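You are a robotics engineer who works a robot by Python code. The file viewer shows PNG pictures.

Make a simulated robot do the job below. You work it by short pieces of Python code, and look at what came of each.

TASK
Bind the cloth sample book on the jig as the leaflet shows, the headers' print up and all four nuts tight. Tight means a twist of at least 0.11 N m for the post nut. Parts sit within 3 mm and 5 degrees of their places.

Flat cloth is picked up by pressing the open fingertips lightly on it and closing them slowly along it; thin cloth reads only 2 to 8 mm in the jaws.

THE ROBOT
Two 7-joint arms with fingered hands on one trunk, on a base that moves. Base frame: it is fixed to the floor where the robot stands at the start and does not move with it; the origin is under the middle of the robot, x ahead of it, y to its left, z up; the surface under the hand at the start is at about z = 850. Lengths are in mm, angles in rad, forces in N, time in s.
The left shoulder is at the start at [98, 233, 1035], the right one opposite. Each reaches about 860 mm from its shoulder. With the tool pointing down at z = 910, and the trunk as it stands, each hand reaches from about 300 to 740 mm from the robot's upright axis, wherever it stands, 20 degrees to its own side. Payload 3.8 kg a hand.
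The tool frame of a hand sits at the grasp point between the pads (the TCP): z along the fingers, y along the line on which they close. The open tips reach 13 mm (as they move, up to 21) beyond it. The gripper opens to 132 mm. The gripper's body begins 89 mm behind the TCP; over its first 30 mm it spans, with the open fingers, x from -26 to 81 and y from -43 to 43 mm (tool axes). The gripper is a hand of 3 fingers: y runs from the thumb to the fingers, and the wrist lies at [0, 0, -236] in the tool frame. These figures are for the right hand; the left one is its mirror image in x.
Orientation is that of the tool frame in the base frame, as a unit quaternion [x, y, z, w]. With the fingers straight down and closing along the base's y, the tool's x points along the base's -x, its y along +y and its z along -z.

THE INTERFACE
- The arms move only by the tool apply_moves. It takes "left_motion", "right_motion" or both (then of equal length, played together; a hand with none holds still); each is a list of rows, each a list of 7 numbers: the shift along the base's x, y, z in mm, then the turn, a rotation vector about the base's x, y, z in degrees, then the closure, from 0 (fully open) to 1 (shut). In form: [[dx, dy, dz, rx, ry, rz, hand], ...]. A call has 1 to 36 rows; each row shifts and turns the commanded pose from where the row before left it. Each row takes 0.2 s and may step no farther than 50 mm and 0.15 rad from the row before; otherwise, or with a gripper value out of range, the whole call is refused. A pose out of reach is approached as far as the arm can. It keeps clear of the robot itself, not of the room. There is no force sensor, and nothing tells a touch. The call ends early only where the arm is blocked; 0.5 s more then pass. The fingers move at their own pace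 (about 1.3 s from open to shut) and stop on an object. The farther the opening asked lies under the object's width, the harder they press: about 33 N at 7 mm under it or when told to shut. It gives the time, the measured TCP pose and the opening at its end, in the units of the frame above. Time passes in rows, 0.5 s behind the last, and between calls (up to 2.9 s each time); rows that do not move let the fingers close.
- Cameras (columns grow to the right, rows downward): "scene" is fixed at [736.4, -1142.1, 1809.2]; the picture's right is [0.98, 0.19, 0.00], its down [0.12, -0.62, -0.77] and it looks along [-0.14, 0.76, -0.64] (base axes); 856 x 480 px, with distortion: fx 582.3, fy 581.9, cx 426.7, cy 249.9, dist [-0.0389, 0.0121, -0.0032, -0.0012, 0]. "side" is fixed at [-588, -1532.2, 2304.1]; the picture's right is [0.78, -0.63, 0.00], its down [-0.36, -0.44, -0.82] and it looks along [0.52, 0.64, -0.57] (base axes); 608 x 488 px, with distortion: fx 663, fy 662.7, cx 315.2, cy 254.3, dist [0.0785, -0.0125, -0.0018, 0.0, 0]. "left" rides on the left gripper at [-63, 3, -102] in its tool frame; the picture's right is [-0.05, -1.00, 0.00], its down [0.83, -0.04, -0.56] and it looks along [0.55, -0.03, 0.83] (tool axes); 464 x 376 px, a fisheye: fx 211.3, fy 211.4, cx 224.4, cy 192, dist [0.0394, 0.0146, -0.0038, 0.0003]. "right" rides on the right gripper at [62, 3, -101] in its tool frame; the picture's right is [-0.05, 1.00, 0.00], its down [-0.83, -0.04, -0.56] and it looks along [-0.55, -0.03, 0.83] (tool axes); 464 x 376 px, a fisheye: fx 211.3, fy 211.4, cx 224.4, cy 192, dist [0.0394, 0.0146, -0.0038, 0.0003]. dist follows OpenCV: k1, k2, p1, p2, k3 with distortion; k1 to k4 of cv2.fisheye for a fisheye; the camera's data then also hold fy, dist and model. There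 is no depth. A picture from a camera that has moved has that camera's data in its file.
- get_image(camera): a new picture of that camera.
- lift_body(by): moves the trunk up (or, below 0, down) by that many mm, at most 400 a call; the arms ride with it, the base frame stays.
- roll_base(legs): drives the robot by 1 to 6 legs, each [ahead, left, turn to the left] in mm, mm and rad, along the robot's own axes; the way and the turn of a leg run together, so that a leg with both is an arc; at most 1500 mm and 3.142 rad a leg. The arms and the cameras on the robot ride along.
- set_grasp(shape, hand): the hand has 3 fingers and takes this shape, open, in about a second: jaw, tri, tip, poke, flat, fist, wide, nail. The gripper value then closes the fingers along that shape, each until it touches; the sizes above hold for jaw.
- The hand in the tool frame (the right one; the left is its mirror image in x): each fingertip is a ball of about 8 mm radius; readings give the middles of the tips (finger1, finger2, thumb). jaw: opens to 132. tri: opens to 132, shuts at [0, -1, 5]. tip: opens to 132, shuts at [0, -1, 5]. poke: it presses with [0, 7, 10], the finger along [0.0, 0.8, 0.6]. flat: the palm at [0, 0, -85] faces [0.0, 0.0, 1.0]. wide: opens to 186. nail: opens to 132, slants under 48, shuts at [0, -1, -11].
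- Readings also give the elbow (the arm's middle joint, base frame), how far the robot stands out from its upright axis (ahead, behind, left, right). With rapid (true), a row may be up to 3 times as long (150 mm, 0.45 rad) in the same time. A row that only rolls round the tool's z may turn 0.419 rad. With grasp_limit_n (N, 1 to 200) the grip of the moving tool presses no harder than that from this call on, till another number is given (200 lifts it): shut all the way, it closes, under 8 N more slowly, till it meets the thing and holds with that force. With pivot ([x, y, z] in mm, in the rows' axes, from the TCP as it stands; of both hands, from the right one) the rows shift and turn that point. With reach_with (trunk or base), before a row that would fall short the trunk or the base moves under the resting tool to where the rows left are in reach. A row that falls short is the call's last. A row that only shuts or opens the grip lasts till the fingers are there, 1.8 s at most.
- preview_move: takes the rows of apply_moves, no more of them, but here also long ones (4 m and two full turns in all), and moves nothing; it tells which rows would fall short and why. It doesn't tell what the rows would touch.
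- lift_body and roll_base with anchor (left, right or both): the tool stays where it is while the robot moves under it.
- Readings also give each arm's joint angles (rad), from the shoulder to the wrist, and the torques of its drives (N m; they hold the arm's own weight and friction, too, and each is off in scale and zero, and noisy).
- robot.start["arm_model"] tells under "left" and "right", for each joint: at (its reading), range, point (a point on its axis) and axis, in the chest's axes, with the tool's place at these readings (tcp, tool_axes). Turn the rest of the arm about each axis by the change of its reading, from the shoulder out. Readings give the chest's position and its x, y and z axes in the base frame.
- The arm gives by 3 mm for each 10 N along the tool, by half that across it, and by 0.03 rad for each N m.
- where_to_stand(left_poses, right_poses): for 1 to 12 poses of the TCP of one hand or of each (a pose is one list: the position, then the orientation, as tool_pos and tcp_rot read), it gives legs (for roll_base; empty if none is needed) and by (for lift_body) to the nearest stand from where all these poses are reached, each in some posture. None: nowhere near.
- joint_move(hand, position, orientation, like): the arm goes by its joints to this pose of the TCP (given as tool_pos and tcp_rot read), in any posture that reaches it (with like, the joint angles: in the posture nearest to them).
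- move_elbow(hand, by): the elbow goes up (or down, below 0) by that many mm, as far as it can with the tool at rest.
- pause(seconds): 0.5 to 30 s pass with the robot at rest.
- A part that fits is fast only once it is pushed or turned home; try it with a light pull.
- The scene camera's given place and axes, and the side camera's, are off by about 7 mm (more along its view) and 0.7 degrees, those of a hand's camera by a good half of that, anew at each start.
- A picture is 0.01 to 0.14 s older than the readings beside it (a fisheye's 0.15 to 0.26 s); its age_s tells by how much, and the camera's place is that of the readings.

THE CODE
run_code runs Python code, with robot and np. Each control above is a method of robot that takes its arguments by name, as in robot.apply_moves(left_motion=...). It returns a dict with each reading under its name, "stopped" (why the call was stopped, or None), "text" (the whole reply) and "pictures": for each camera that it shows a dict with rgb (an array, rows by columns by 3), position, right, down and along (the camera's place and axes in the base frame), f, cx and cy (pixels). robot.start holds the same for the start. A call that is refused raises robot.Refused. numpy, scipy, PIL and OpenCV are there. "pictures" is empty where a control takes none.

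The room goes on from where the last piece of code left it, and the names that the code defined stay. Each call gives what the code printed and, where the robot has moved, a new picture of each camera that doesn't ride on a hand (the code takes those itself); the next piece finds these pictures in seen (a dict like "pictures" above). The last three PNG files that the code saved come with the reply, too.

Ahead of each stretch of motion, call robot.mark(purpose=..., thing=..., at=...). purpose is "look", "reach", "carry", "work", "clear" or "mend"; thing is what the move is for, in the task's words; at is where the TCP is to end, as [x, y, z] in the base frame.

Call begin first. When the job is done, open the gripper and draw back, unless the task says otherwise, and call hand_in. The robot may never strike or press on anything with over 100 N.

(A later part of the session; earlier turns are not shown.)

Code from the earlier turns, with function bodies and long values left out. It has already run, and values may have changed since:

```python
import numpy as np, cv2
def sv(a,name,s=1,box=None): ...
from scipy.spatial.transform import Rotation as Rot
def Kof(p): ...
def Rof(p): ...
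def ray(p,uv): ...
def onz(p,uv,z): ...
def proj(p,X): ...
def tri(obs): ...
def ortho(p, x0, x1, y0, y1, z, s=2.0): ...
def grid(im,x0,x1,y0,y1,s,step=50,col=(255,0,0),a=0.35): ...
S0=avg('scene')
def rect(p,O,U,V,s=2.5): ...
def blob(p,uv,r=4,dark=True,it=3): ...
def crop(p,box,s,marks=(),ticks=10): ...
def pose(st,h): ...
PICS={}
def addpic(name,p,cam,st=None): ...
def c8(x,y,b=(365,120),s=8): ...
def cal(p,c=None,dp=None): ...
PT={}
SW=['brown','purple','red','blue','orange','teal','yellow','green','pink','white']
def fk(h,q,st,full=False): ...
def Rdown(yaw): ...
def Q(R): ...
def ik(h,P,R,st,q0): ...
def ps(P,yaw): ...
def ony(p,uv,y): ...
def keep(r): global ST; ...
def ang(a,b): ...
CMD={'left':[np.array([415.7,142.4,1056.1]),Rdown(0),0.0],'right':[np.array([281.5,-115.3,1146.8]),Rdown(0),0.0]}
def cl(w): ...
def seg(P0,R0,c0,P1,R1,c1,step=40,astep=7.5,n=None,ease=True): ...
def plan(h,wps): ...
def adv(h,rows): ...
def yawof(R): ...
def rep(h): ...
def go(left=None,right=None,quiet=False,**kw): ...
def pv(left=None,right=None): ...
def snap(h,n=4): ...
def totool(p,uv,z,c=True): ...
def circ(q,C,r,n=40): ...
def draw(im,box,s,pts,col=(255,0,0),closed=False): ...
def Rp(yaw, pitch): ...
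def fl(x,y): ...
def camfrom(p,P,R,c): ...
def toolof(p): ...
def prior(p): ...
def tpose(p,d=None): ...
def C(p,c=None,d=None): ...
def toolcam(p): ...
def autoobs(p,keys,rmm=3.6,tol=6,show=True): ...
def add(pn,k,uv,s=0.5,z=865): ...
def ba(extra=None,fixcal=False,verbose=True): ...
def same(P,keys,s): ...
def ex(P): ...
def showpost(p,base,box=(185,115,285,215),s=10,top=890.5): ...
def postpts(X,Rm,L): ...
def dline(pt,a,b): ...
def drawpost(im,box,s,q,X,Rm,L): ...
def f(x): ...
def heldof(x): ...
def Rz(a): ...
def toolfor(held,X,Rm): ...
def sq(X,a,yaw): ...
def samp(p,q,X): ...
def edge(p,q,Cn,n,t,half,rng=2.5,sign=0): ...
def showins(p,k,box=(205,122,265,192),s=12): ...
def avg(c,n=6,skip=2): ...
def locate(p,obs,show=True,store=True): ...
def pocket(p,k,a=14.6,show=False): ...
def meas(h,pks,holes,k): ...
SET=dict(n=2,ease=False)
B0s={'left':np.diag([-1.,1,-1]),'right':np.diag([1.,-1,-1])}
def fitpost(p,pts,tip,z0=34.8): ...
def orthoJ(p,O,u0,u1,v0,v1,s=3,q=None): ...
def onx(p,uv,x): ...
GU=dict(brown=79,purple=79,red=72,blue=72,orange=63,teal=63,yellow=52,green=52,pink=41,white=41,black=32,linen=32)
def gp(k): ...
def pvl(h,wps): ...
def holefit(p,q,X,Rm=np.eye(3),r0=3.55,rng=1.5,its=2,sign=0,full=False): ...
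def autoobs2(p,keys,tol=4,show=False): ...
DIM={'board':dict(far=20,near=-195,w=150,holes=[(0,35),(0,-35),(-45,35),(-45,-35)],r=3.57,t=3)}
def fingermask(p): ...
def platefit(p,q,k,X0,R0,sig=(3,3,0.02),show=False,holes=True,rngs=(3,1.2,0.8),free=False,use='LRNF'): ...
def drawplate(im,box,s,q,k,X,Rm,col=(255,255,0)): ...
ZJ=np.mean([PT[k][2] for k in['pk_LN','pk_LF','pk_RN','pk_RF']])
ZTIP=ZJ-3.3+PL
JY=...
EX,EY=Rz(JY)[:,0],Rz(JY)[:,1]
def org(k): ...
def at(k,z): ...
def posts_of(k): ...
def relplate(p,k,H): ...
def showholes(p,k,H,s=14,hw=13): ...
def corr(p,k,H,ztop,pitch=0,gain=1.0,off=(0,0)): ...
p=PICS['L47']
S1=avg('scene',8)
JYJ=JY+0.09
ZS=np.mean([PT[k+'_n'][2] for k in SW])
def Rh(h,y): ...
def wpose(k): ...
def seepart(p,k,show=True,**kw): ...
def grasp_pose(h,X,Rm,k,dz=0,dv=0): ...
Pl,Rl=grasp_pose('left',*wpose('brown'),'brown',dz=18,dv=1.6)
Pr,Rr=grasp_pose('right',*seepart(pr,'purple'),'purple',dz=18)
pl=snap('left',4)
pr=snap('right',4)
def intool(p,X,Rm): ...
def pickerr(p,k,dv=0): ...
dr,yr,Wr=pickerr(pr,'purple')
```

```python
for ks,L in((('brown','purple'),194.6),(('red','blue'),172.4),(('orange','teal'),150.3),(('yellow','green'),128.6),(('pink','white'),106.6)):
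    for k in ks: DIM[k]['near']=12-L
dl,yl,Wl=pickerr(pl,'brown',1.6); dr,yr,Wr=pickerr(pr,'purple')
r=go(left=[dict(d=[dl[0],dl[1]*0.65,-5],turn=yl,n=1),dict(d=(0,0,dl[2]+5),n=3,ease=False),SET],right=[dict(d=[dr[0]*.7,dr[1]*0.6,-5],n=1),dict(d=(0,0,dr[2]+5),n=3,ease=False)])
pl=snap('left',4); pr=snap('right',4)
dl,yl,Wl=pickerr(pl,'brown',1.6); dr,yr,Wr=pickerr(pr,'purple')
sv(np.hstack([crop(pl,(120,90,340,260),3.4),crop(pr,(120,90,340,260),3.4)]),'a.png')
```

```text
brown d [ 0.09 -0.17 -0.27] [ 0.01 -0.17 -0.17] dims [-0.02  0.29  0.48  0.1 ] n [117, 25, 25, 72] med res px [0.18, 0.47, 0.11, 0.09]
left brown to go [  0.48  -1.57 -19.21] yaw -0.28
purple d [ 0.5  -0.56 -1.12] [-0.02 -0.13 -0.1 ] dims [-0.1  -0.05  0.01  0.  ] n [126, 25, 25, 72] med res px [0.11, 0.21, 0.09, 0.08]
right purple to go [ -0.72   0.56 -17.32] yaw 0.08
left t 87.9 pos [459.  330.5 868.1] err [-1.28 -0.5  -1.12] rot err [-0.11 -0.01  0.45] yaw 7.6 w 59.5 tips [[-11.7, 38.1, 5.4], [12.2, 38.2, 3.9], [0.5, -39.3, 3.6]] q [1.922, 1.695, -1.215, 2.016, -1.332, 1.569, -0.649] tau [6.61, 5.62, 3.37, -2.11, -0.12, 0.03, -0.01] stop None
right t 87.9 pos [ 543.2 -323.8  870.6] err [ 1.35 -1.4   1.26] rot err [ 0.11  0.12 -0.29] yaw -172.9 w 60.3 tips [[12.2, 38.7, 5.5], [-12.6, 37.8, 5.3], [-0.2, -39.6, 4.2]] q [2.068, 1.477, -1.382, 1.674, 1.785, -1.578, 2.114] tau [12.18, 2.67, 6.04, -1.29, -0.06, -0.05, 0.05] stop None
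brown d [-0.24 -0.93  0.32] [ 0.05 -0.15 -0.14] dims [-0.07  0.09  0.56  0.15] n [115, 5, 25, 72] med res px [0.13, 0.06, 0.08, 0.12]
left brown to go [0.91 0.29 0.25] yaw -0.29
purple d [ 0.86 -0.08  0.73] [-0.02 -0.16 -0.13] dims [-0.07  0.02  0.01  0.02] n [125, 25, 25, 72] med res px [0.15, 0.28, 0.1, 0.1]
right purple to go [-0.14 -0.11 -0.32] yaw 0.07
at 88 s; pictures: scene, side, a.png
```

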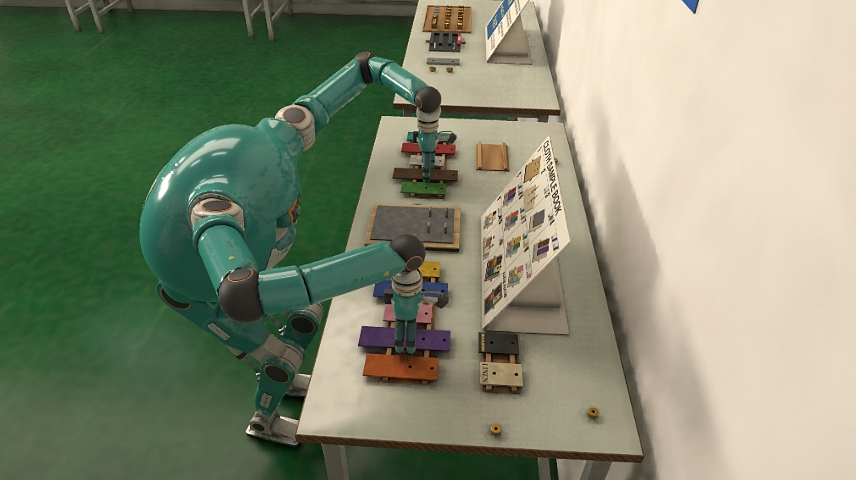

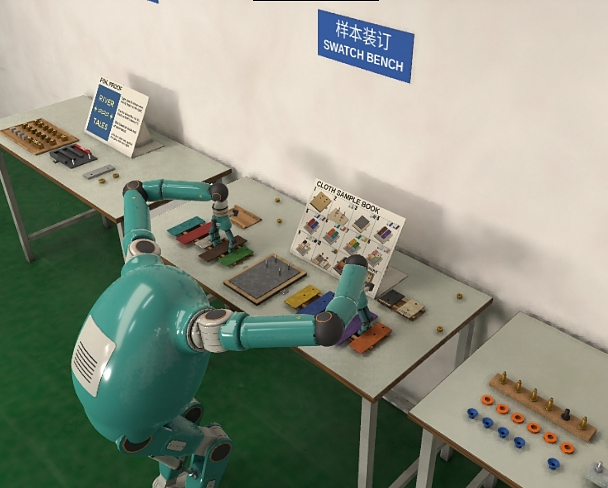

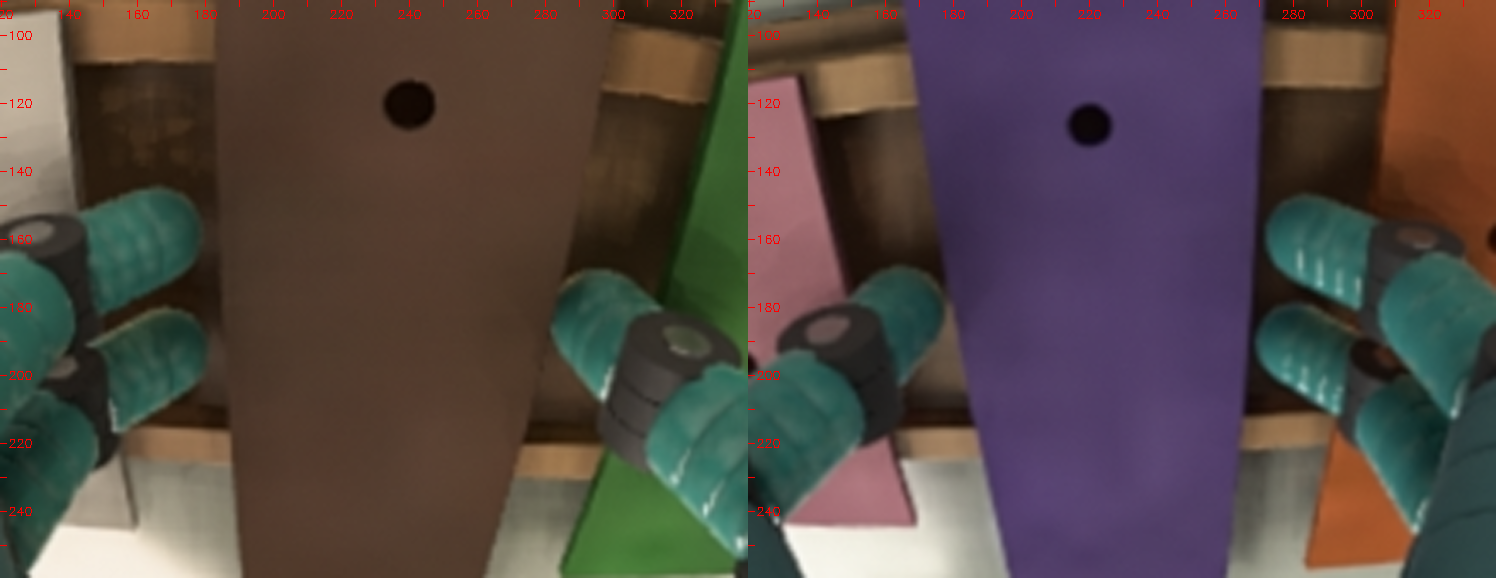

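```python
_fm=fingermask
def fingermask(p):
    m=_fm(p)
    if p.get('maskheld') is not None:
        k,H=p['maskheld']; D=DIM[k]; t=np.linspace(0,1,20)[:,None]; e=3
        c=np.array([[D['far']+e,D['w']/2+e,0],[D['far']+e,-D['w']/2-e,0],[D['near']-e-3,-D['w']/2-e,0],[D['near']-e-3,D['w']/2+e,0]],float)
        pts=np.vstack([proj(toolcam(p),H[0]+(c[i]*(1-t)+c[(i+1)%4]*t)@H[1].T) for i in range(4)]); cv2.fillPoly(m,[np.round(pts).astype(np.int32)],1)
    return m
def locjig(p,held=None,show=True):
    p['maskheld']=held; p['d']=np.zeros(6); X0=at('board',ZJ); R0=Rz(JYJ)
    X,Rm=platefit(p,C(p),'jig',X0,R0,sig=(3,0.8,0.0015),holes=False,show=show,rngs=(3,1.5,1.0)); p['maskheld']=None
    P,R=tpose(p); T=R0@Rm.T; Pn=X0+T@(P-X); p['d']=np.r_[Pn-P,Rot.from_matrix(T).as_rotvec()]
    if show: print('locjig',p['name'],'d',p['d'][:3],np.degrees(p['d'][3:]),'true-cmd',tpose(p)[0]-CMD[p['cam']][0])
def inhand(p,k,H,holes=True):
    H=platefit(p,toolcam(p),k,*H,show=True,holes=holes); print('  in hand',H[0],Rot.from_matrix(B0s[p['cam']].T@H[1]).as_rotvec(degrees=True)); return H
HH={'left':intool(pl,*Wl),'right':intool(pr,*Wr)}
r=go(left=[dict(c=cl(49),n=1),dict(n=1)],right=[dict(c=cl(49),n=1),dict(n=1)],grasp_limit_n=10)
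robot.mark(purpose='carry',thing='brown swatch',at=(at('brown',880)-79*EX).tolist())
r=go(left=[dict(d=(0,0,10),n=2),dict(d=(0,0,20),n=1),SET],right=[dict(d=(0,0,10),n=2),dict(d=(0,0,20),n=1)],quiet=True)
pl=snap('left',4); pr=snap('right',4)
HH['left']=inhand(pl,'brown',HH['left']); HH['right']=inhand(pr,'purple',HH['right'])
sv(np.hstack([pl['rgb'],pr['rgb']]),'a.png',1.6)
```

```text
left t 88.9 pos [459.  330.5 868.1] err [-1.28 -0.5  -1.12] rot err [-0.11 -0.01  0.45] yaw 7.6 w 51.3 tips [[-11.9, 35.2, 5.1], [12.2, 34.6, 5.4], [-0.1, -33.6, 4.3]] q [1.922, 1.695, -1.215, 2.016, -1.332, 1.569, -0.649] tau [6.82, 5.44, 3.77, -1.69, -0.06, 0.02, -0.08] stop None
right t 88.9 pos [ 543.3 -323.7  870.5] err [ 1.45 -1.3   1.16] rot err [ 0.11  0.12 -0.29] yaw -172.9 w 51.3 tips [[12.2, 34.2, 5.1], [-11.3, 34.1, 4.6], [-0.3, -35.2, 3.6]] q [2.068, 1.477, -1.382, 1.674, 1.785, -1.578, 2.114] tau [12.28, 3.2, 6.22, -1.12, -0.01, -0.06, 0.04] stop None
brown d [0.08 2.09 0.07] [ 0.49  0.01 -0.36] dims [-0.03 -0.12  1.15 -0.05] n [105, 3, 25, 44] med res px [0.08, 0.01, 0.1, 0.16]
  in hand [-79.85  -0.2    2.66] [-0.37 -0.18  0.06]
purple d [-0.18  0.69  0.02] [0.03 0.27 0.32] dims [ 0.03 -0.01  1.11 -0.07] n [110, 25, 25, 48] med res px [0.1, 0.07, 0.11, 0.1]
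  in hand [78.68  0.24  3.12] [-0.11 -0.51 -0.24]
at 90 s; pictures: scene, side, a.png
```

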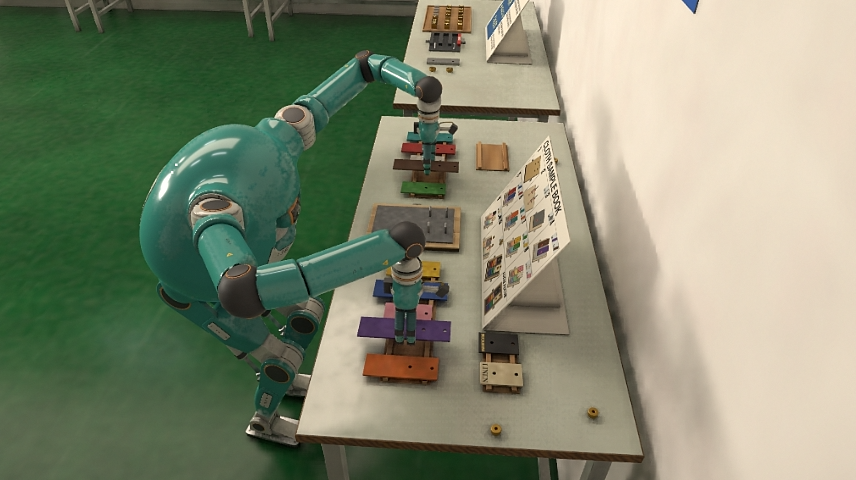

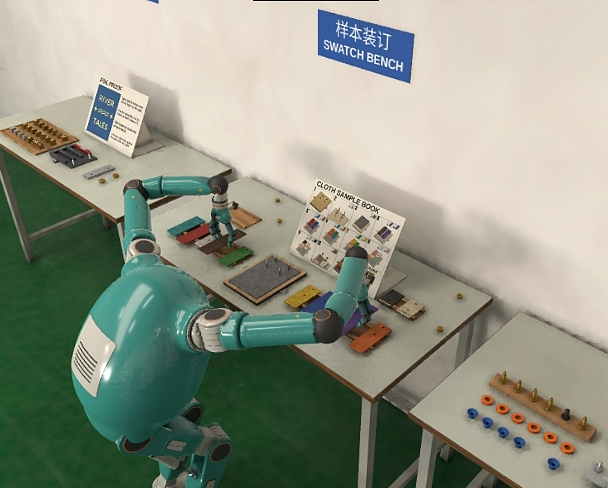

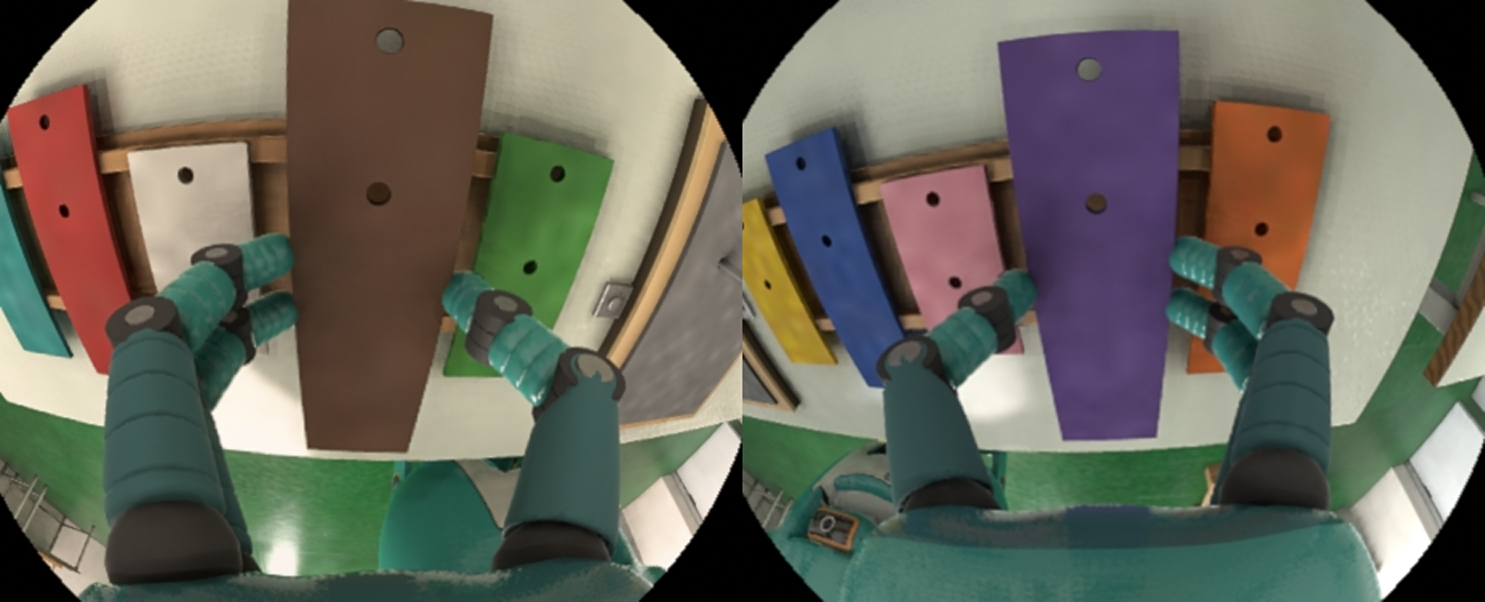

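```python
BIAS={'left':np.array([0.0,-0.7,-1.2]),'right':np.array([0.3,-0.3,0.0])}
def hoverpath(h,k,gap=3.5,via=None):
    P,R=toolfor(HH[h],at(k,ZTIP+DIM[k]['t']+gap),Rz(JY)); P=P-BIAS[h]; P0=CMD[h][0]
    u=(P0-P)*[1,1,0]; u/=np.linalg.norm(u)
    return [dict(P=P0-u*40+[0,0,P[2]+16-P0[2]],n=1 if abs(P[2]+16-P0[2])<25 else 2),dict(P=P+u*14+[0,0,11],R=R,ease=False,step=42),dict(P=P,n=2),SET]
def align(h,k,holes=True):
    p=snap(h,4); HH[h]=inhand(p,k,HH[h],holes); locjig(p,(k,HH[h])); rel,rv=relplate(p,k,HH[h]); return p,rel,rv
r=go(left=hoverpath('left','brown'))
p,rel,rv=align('left','brown')
sv(showholes(p,'brown',HH['left']),'a.png'); sv(p['rgb'],'b.png',2)
```

```text
left t 92.6 pos [472.2 113.3 910.7] err [-1.52 -0.84 -1.52] rot err [-0.01 -0.08  0.17] yaw 7.2 w 51.4 tips [[-11.9, 35.2, 5.1], [12.2, 34.6, 5.4], [-0.1, -35.0, 4.4]] q [2.168, 1.093, -1.211, 1.895, -1.307, 1.698, -0.127] tau [10.58, 4.84, 4.05, -1.85, 0.06, -0.03, -0.09] stop None
brown d [ 0.12 -0.1  -1.53] [ 0.25 -0.76  0.06] dims [-0.17 -0.    0.08  0.21] n [109, 3, 25, 44] med res px [0.13, 0.05, 0.08, 0.09]
  in hand [-79.72  -0.3    1.13] [-0.62 -0.94  0.  ]
jig d [-0.65 -0.3   0.93] [0.05 0.01 0.01] dims [ 0.07 -0.08 -0.07  0.  ] n [98, 10, 36, 0] med res px [0.07, 0.06, 0.11, None]
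locjig L54 d [ 0.64  0.36 -0.96] [-0.05 -0.01 -0.01] true-cmd [-0.81  0.08 -2.49]
hole-post [[-0.89, 0.81, 3.79], [-0.88, 0.76, 3.16]] rot [-0.21 -0.83  0.05]
at 93 s; pictures: scene, side, a.png, b.png
```

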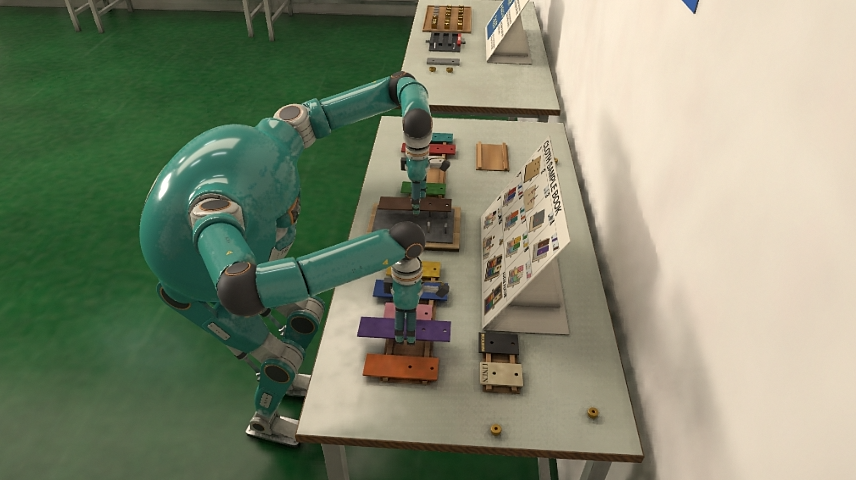

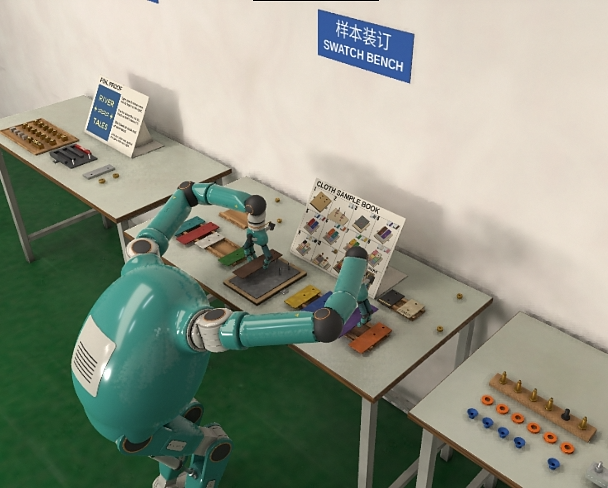

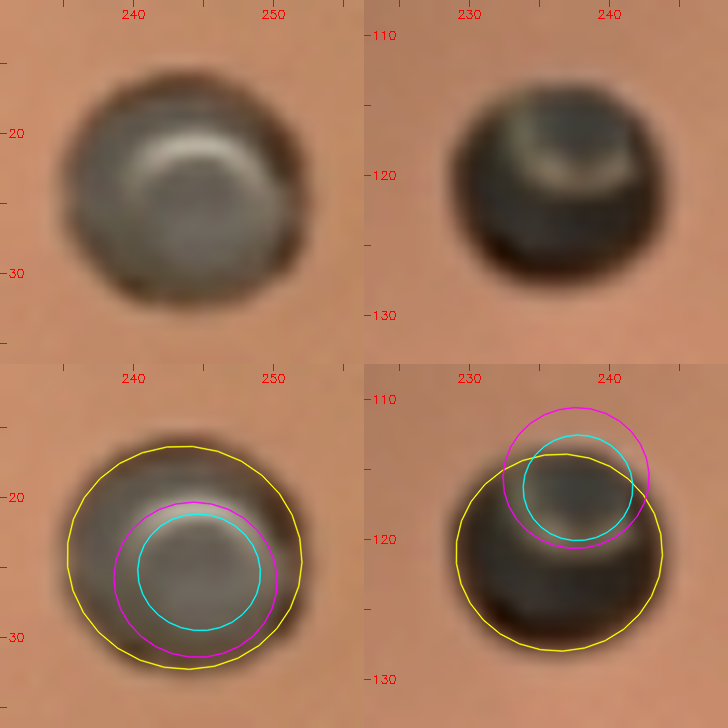

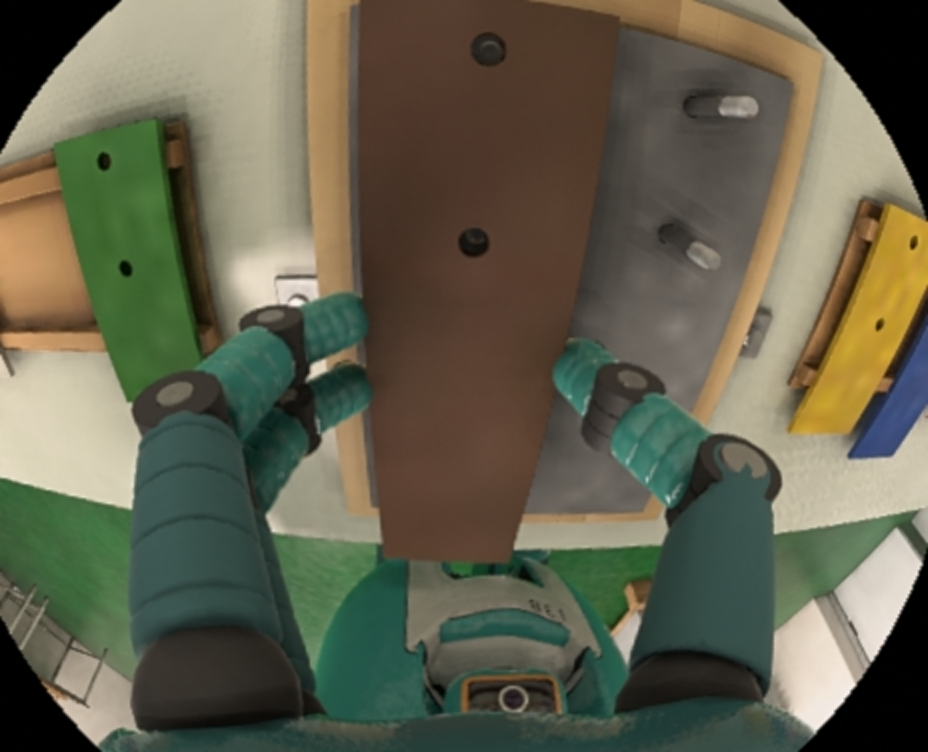

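```python
def enter(h,k,p,depth=-2.5,gain=0.85):
    d,Rn=corr(p,k,HH[h],ZTIP+DIM[k]['t']+1.5,gain=1)
    P,R=tpose(p); mid=P+R@(HH[h][0]-22.5*HH[h][1][:,0]); e=(org(k)-22.5*EX-mid)[:2]; d[:2]-=(1-gain)*e
    r=go(**{h:[dict(d=d,R=Rn,n=1),dict(n=1),dict(d=(0,0,depth-1.5),n=2),SET]})
    return align(h,k,holes=False)
p,rel,rv=enter('left','brown',p)
sv(showholes(p,'brown',HH['left']),'a.png')
```

```text
left t 93.8 pos [472.1 114.5 905.7] err [-2.43  0.99 -1.34] rot err [0.19 0.03 0.11] yaw 7.1 w 51.4 tips [[-11.9, 35.2, 5.1], [12.2, 34.6, 5.4], [-0.1, -35.0, 4.4]] q [2.161, 1.08, -1.216, 1.878, -1.306, 1.703, -0.133] tau [10.7, 4.96, 3.77, -1.67, -0.01, 0.04, 0.0] stop None
brown d [ 0.05  0.04 -0.07] [ 0.05 -0.04 -0.  ] dims [-0.19  0.04  0.04  0.  ] n [109, 3, 25, 0] med res px [0.1, 0.04, 0.09, None]
  in hand [-79.67  -0.25   1.07] [-0.67 -0.97  0.01]
jig d [-0.66 -0.14  0.69] [ 0.06 -0.01  0.01] dims [ 0.04 -0.04 -0.03  0.  ] n [96, 2, 36, 0] med res px [0.07, 0.01, 0.11, None]
locjig L55 d [ 0.67  0.19 -0.7 ] [-0.06  0.01 -0.01] true-cmd [-0.65 -0.13 -1.36]
hole-post [[-0.04, -0.02, -1.41], [-0.04, -0.04, -1.38]] rot [0.07 0.05 0.02]
at 94 s; pictures: scene, side, a.png
```

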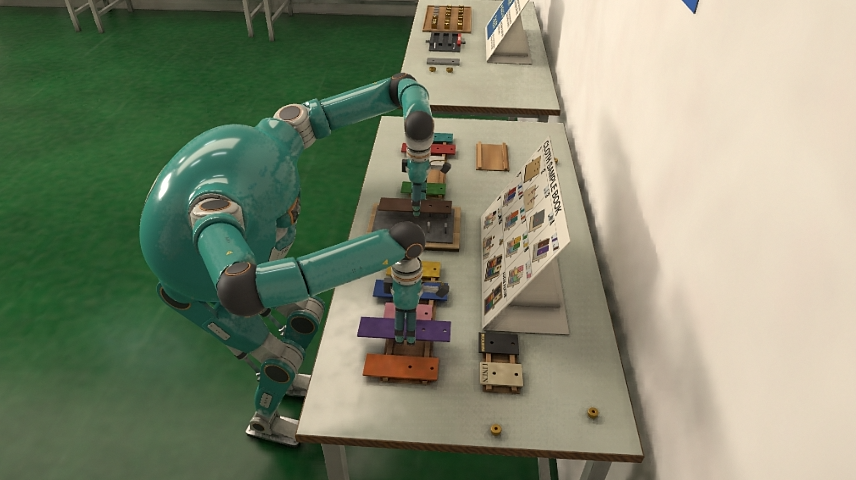

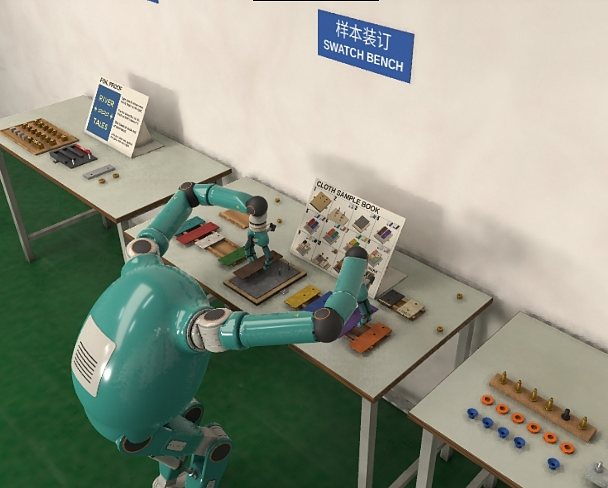

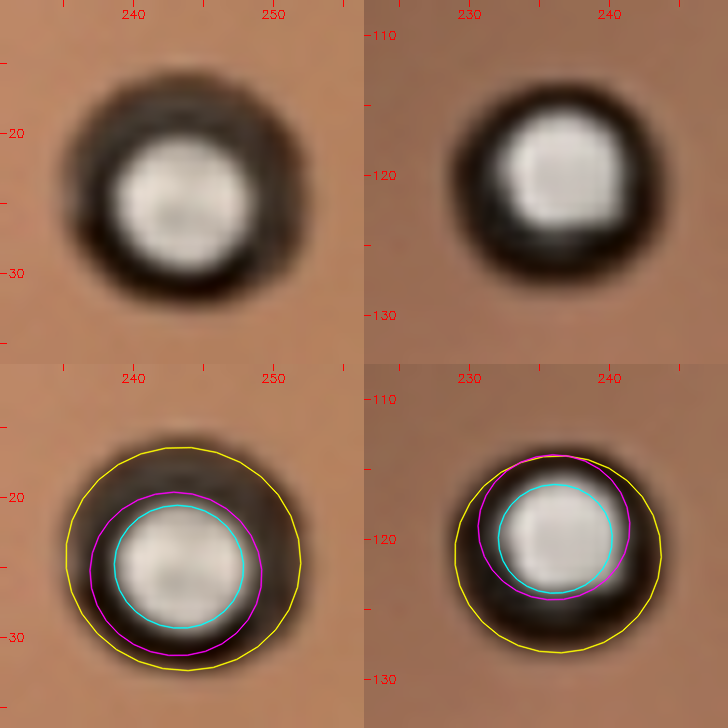

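```python
def lower(h,k,p,zsurf,wopen=62):
    P,R=tpose(p); zt=zsurf+0.5+8+5.3
    mid=P+R@(HH[h][0]-22.5*HH[h][1][:,0]); e=(org(k)-22.5*EX-mid)[:2]*0.5
    r=go(**{h:[dict(d=(e[0],e[1],zt-P[2]),step=6),dict(n=1)]},quiet=True)
    p=snap(h,3); HH[h]=inhand(p,k,HH[h],False); locjig(p,(k,HH[h])); rel,rv=relplate(p,k,HH[h]); print('gap to surface',rel[:,2]+ZTIP-zsurf); return p,rel,rv
def release(h,k,wopen=62):
    robot.mark(purpose='clear',thing=k+(' header' if k in('black','linen') else ' swatch'),at=(CMD[h][0]+[0,0,45]).tolist())
    go(**{h:[dict(c=cl(wopen),n=1),dict(n=1)]},quiet=True)
TOP={'L':868.5,'R':868.5}
p,rel,rv=lower('left','brown',p,868.5)
if np.abs(rv[:2]).max()<2.5:
    release('left','brown')
    p=snap('left',4); locjig(p,('brown',HH['left'])); Xw,Rw=platefit(p,C(p),'brown',at('brown',872),Rz(JY),show=True,holes=False); print(Xw)
    sv(p['rgb'],'a.png',2)
```

```text
brown d [ 0.16 -0.05 -0.1 ] [-0.1  -0.13  0.03] dims [-0.18  0.04  0.04  0.  ] n [108, 3, 25, 0] med res px [0.12, 0.04, 0.11, None]
  in hand [-79.5   -0.31   0.97] [-0.58 -1.1  -0.03]
jig d [ 0.54 -0.63 -2.1 ] [-0.02 -0.02  0.02] dims [-0.02  0.   -0.    0.  ] n [88, 0, 38, 0] med res px [0.08, None, 0.13, None]
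locjig L56 d [-0.52  0.65  2.14] [ 0.02  0.02 -0.02] true-cmd [-1.49 -0.03  1.62]
hole-post [[-1.02, 0.1, -21.63], [-1.02, 0.07, -21.75]] rot [ 0.14 -0.13  0.04]
gap to surface [11.18 11.07]
jig d [ 0.31 -0.76  0.32] [ 0.23 -0.   -0.03] dims [ 0.  0. -0.  0.] n [88, 0, 40, 0] med res px [0.08, None, 0.17, None]
locjig L57 d [-0.32  0.8  -0.42] [-0.23  0.    0.03] true-cmd [-1.41  0.16 -0.53]
brown d [-0.03  0.08 -1.11] [-0.37  0.21  0.05] dims [ 0.08 -0.08 -0.08  0.  ] n [126, 8, 25, 0] med res px [0.22, 0.03, 0.09, None]
[552.94 123.16 870.89]
at 96 s; pictures: scene, side, a.png
```

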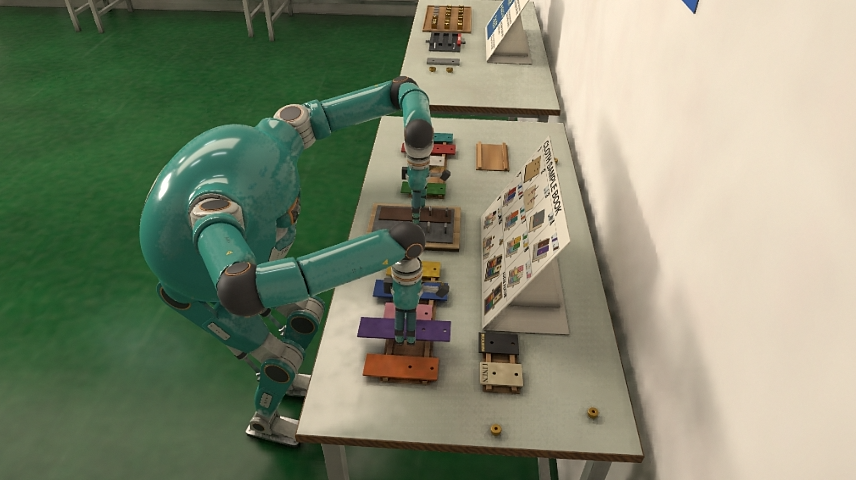

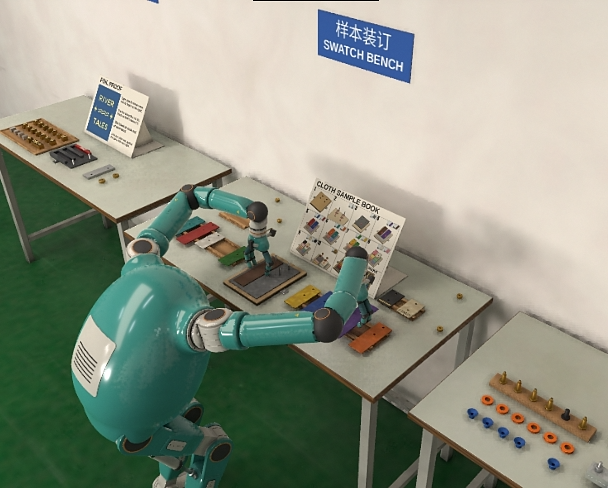

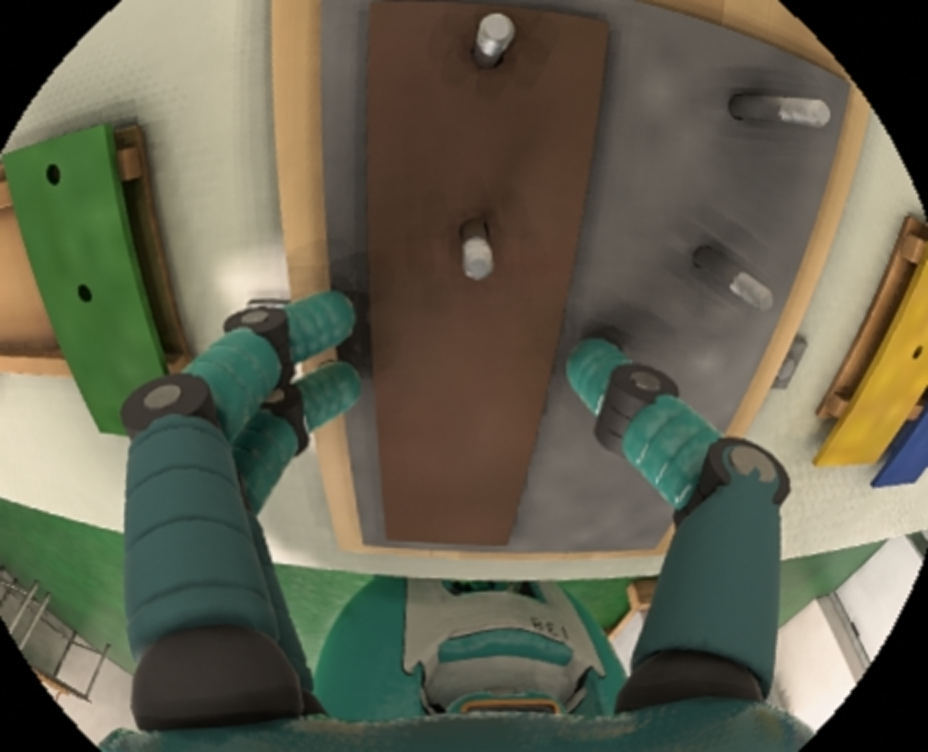

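```python
def nextpath(h,k,w=60,dv=0):
    Pg,Rg=grasp_pose(h,*wpose(k),k,dz=18,dv=dv); Pg=Pg-BIAS[h]; P0=CMD[h][0]; u=(Pg-P0)*[1,1,0]; u/=np.linalg.norm(u)
    z=max(924,P0[2]+30)
    return [dict(d=(0,0,z-P0[2]),n=2),dict(P=np.r_[(P0+u*70)[:2],z+8],n=2,c=cl(w)),dict(P=Pg-u*25+[0,0,18],R=Rg,ease=False,step=44),dict(P=Pg,n=2),SET]
robot.mark(purpose='carry',thing='purple swatch',at=(at('purple',882)-79*EX).tolist())
r=go(left=nextpath('left','red'),right=[dict(n=2)]+hoverpath('right','purple'))
p,rel,rv=align('right','purple')
sv(showholes(p,'purple',HH['right']),'a.png'); sv(p['rgb'],'b.png',2)
```

```text
left t 99.6 pos [435.2 482.8 889. ] err [-0.95 -0.44  0.56] rot err [ 0.23  0.01 -0.17] yaw 7.1 w 60.1 tips [[-12.4, 38.5, 4.8], [11.8, 38.4, 4.4], [0.4, -39.9, 4.4]] q [1.84, 1.979, -1.253, 1.813, -1.283, 1.557, -1.148] tau [5.31, 6.47, 3.76, -1.89, -0.12, -0.04, 0.05] stop None
right t 99.6 pos [483.3  42.9 912.4] err [-0.03 -1.16  0.47] rot err [ 0.27 -0.15 -0.26] yaw -172.9 w 50.9 tips [[12.2, 34.2, 5.1], [-11.7, 34.1, 6.6], [-0.3, -35.2, 3.6]] q [2.351, 0.649, -1.374, 1.534, 1.868, -1.6, 2.85] tau [15.9, 4.25, 6.12, -1.25, -0.05, 0.03, 0.03] stop None
purple d [ 0.07 -0.02 -1.53] [ 0.72  0.57 -0.04] dims [-0.09  0.05  0.17  0.15] n [109, 25, 25, 50] med res px [0.1, 0.06, 0.13, 0.11]
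  in hand [78.74  0.22  1.59] [ 0.61 -1.08 -0.21]
jig d [ 0.67 -1.08 -0.29] [ 0.11 -0.12 -0.14] dims [ 0.05 -0.1  -0.11  0.  ] n [107, 42, 30, 0] med res px [0.07, 0.09, 0.09, None]
locjig R58 d [-0.46  0.99  0.53] [-0.11  0.12  0.14] true-cmd [0.22 0.15 0.95]
hole-post [[0.05, 0.38, 6.1], [0.04, 0.44, 5.58]] rot [ 0.91 -0.54 -0.08]
at 100 s; pictures: scene, side, a.png, b.png
```

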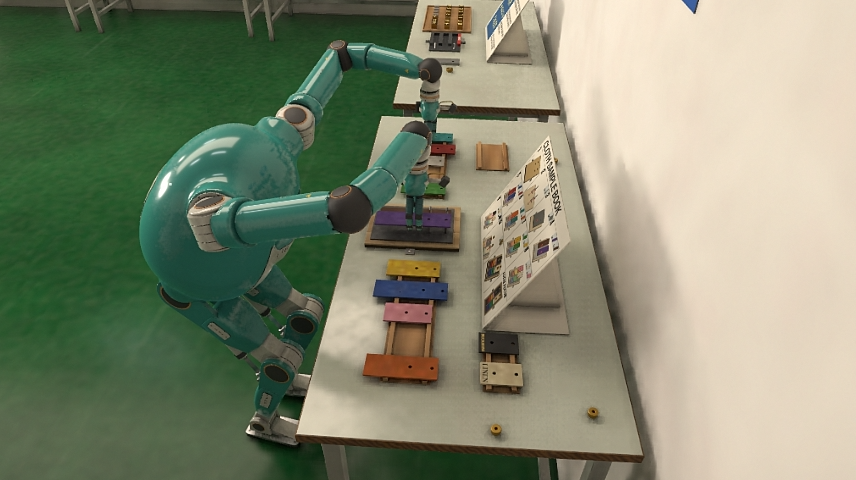

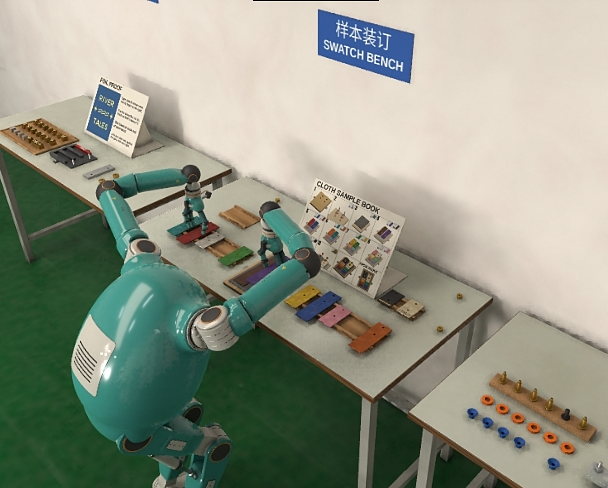

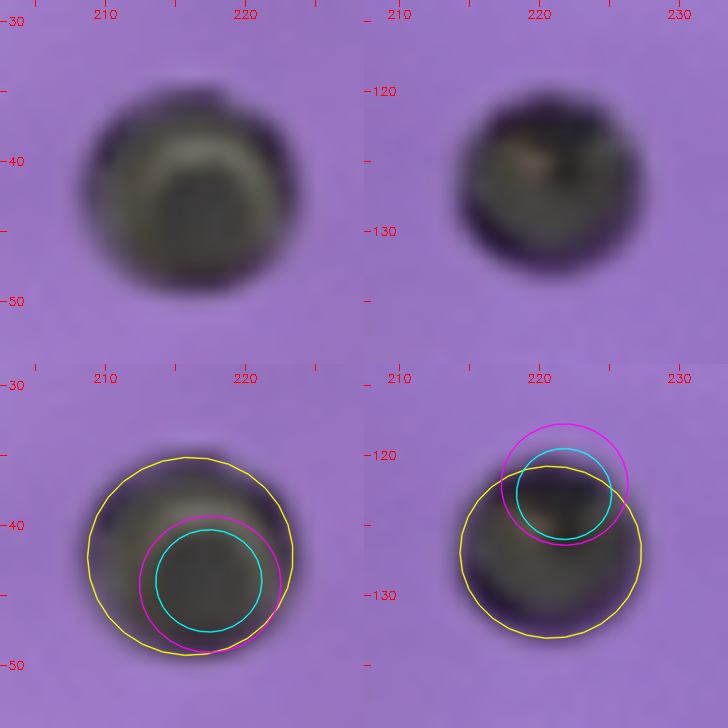

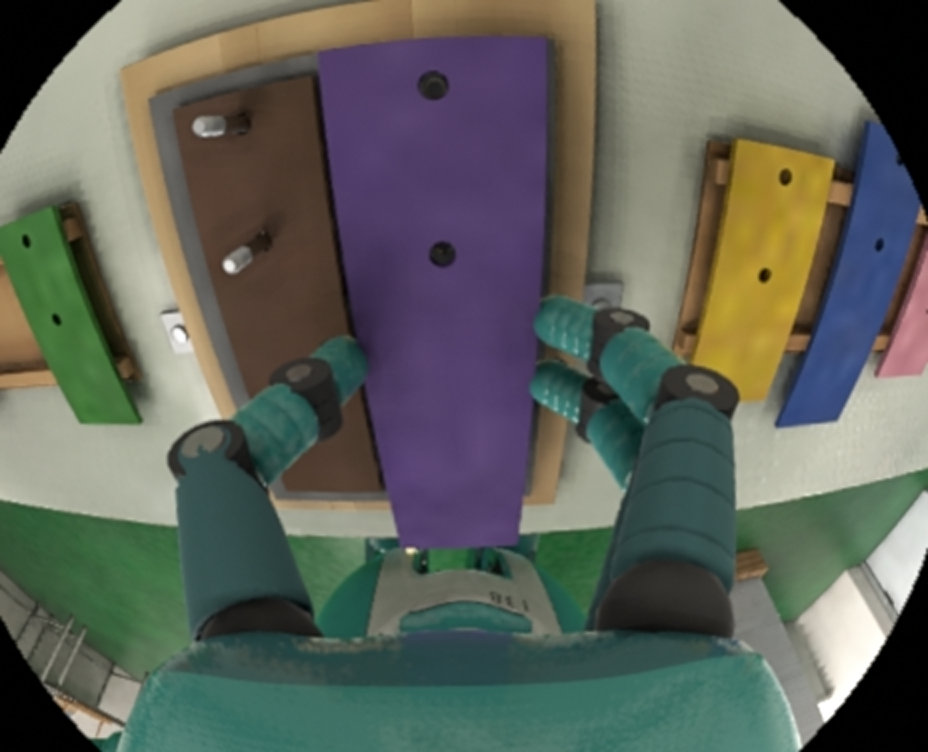

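```python
def inhand(p,k,H,holes=True):
    B=B0s[p['cam']]; rv=Rot.from_matrix(B.T@H[1]).as_rotvec(); rv[0]=0; H=(H[0],B@Rot.from_rotvec(rv).as_matrix())
    H=platefit(p,toolcam(p),k,*H,show=False,holes=holes,sig=(3,3,np.array([0.0015,0.02]))); print('  in hand',H[0],Rot.from_matrix(B.T@H[1]).as_rotvec(degrees=True)); return H
def locjig(p,held=None,show=False):
    p['maskheld']=held; p['d']=np.zeros(6); X0=at('board',ZJ); R0=Rz(JYJ)
    X,Rm=platefit(p,C(p),'jig',X0,R0,sig=(3,0.8,0.0015),holes=False,show=show,rngs=(3,1.5,1.0)); p['maskheld']=None
    P,R=tpose(p); T=R0@Rm.T; Pn=X0+T@(P-X); p['d']=np.r_[Pn-P,Rot.from_matrix(T).as_rotvec()]
    print('  locjig',p['name'],'d',p['d'][:3],np.degrees(p['d'][3:]),'true-cmd',tpose(p)[0]-CMD[p['cam']][0])
def lower(h,k,p,zsurf):
    P,R=tpose(p); zt=zsurf+0.3+8+5.3
    mid=P+R@(HH[h][0]-22.5*HH[h][1][:,0]); e=(org(k)-22.5*EX-mid)[:2]*0.5
    r=go(**{h:[dict(d=(e[0],e[1],zt-P[2]),step=6),SET]},quiet=True)
    p,rel,rv=align(h,k,False); print('gap to surface',rel[:,2]+ZTIP-zsurf); return p,rel,rv
HH['right']=inhand(p,'purple',HH['right'])
p,rel,rv=enter('right','purple',p)
sv(showholes(p,'purple',HH['right']),'a.png')
if np.abs(rel[:,:2]).max()<0.9 and abs(rv[1])<1.0:
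    p,rel,rv=lower('right','purple',p,871.2)
    if abs(rv[1])<2.5:
        release('right','purple')
        p=snap('right',4); locjig(p,('purple',HH['right'])); Xw,Rw=platefit(p,C(p),'purple',at('purple',871),Rz(JY),show=True,holes=False); print(Xw)
        sv(p['rgb'],'b.png',2)
```

```text
in hand [78.74  0.2   1.59] [ 0.35 -1.08 -0.22]
right t 100.9 pos [482.7  41.7 906.1] err [-0.66 -1.98  1.87] rot err [0.19 0.02 0.23] yaw -172.3 w 50.9 tips [[12.2, 34.2, 5.1], [-11.7, 34.1, 6.6], [-0.3, -35.2, 3.6]] q [2.339, 0.641, -1.379, 1.522, 1.868, -1.606, 2.834] tau [16.01, 4.33, 6.01, -1.47, -0.02, -0.13, 0.05] stop None
  in hand [77.39 -1.04 -4.32] [ 0.05 -3.27  0.28]
  locjig R59 d [ 0.6   0.66 -0.1 ] [-0.02  0.12  0.09] true-cmd [ 0.48 -1.06  1.14]
hole-post [[-1.08, 0.52, 3.29], [-0.96, -0.2, 1.75]] rot [ 0.05 -1.96  0.93]
at 101 s; pictures: scene, side, a.png
```

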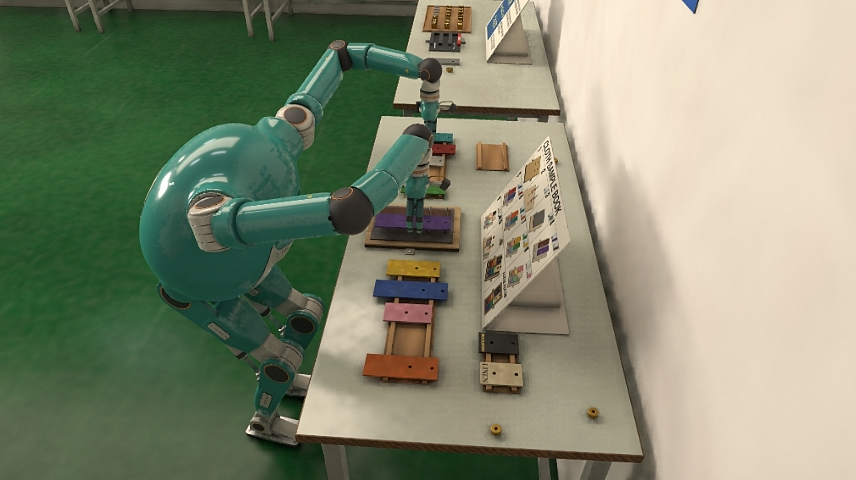

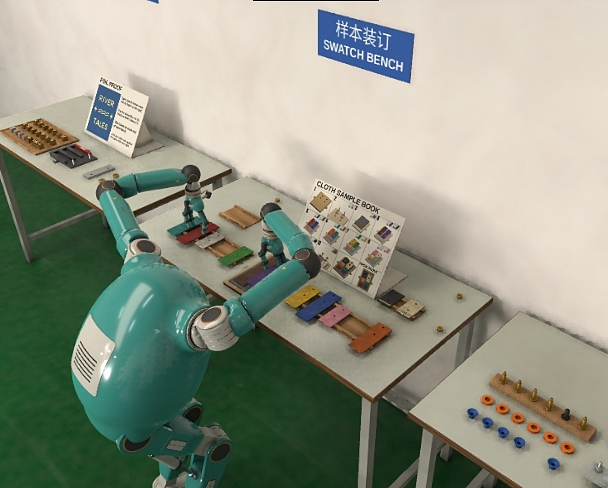

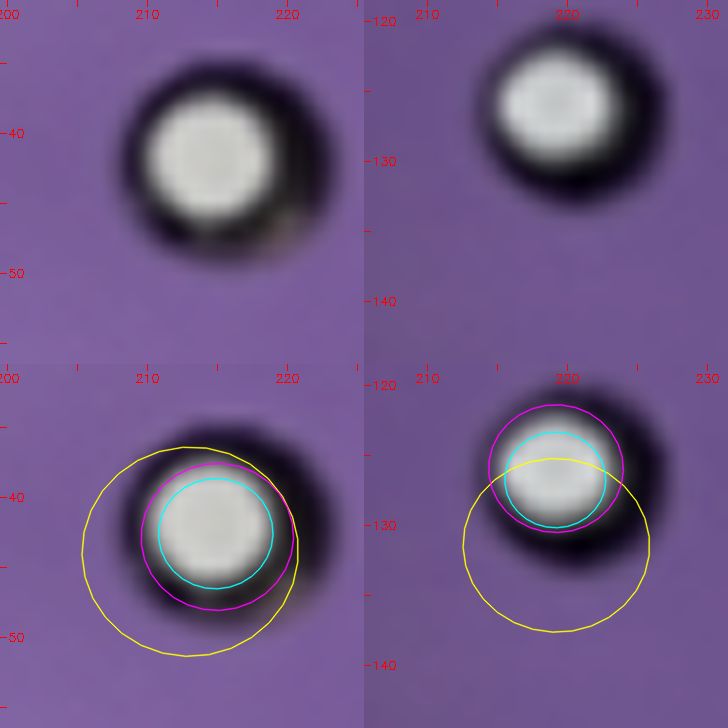

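```python
def inhand(p,k,H,holes=True,rngs=(1.2,0.8,0.7)):
    B=B0s[p['cam']]; rv=Rot.from_matrix(B.T@H[1]).as_rotvec(); rv[0]=0; H=(H[0],B@Rot.from_rotvec(rv).as_matrix())
    H=platefit(p,toolcam(p),k,*H,show=False,holes=holes,sig=(1,2,np.array([0.0015,0.015])),rngs=rngs); print('  in hand',H[0],Rot.from_matrix(B.T@H[1]).as_rotvec(degrees=True)); return H
def enter(h,k,p,depth=-2.2,gain=0.8):
    d,Rn=corr(p,k,HH[h],ZTIP+DIM[k]['t']+1.5,gain=1)
    P,R=tpose(p); mid=P+R@(HH[h][0]-22.5*HH[h][1][:,0]); e=(org(k)-22.5*EX-mid)[:2]; d[:2]-=np.sign(e)*np.minimum(np.abs(e)*0.5,0.3)
    r=go(**{h:[dict(d=d,R=Rn,n=1),dict(n=1),dict(d=(0,0,depth-1.5),n=2),SET]})
    return align(h,k,holes='all')
HH['right']=(np.array([78.74,0.2,1.59]),B0s['right']@Rot.from_rotvec([0,-1.08,-0.22],degrees=True).as_matrix())
HH['right']=inhand(p,'purple',HH['right'],'all'); locjig(p,('purple',HH['right'])); rel,rv=relplate(p,'purple',HH['right'])
sv(showholes(p,'purple',HH['right']),'a.png')
if np.abs(rel[:,:2]).max()<1.0 and abs(rv[1])<1.0:
    p,rel,rv=lower('right','purple',p,871.2)
    sv(p['rgb'],'b.png',2)
```

```text
in hand [78.19  0.11  1.65] [ 0.87 -1.32 -0.13]
  locjig R59 d [ 0.6   0.66 -0.1 ] [-0.02  0.12  0.09] true-cmd [ 0.48 -1.06  1.14]
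hole-post [[-0.39, -0.52, -2.69], [-0.34, -0.91, -2.69]] rot [0.61 0.08 0.51]
  in hand [78.63  0.1   0.54] [ 0.02 -1.97 -0.15]
  locjig R60 d [0.63 0.48 0.23] [-0.11 -0.01  0.1 ] true-cmd [ 0.55 -1.1   0.91]
hole-post [[0.37, -0.12, -22.33], [0.42, -0.53, -22.88]] rot [-0.25 -0.73  0.53]
gap to surface [7.78 7.24]
at 103 s; pictures: scene, side, a.png, b.png
```

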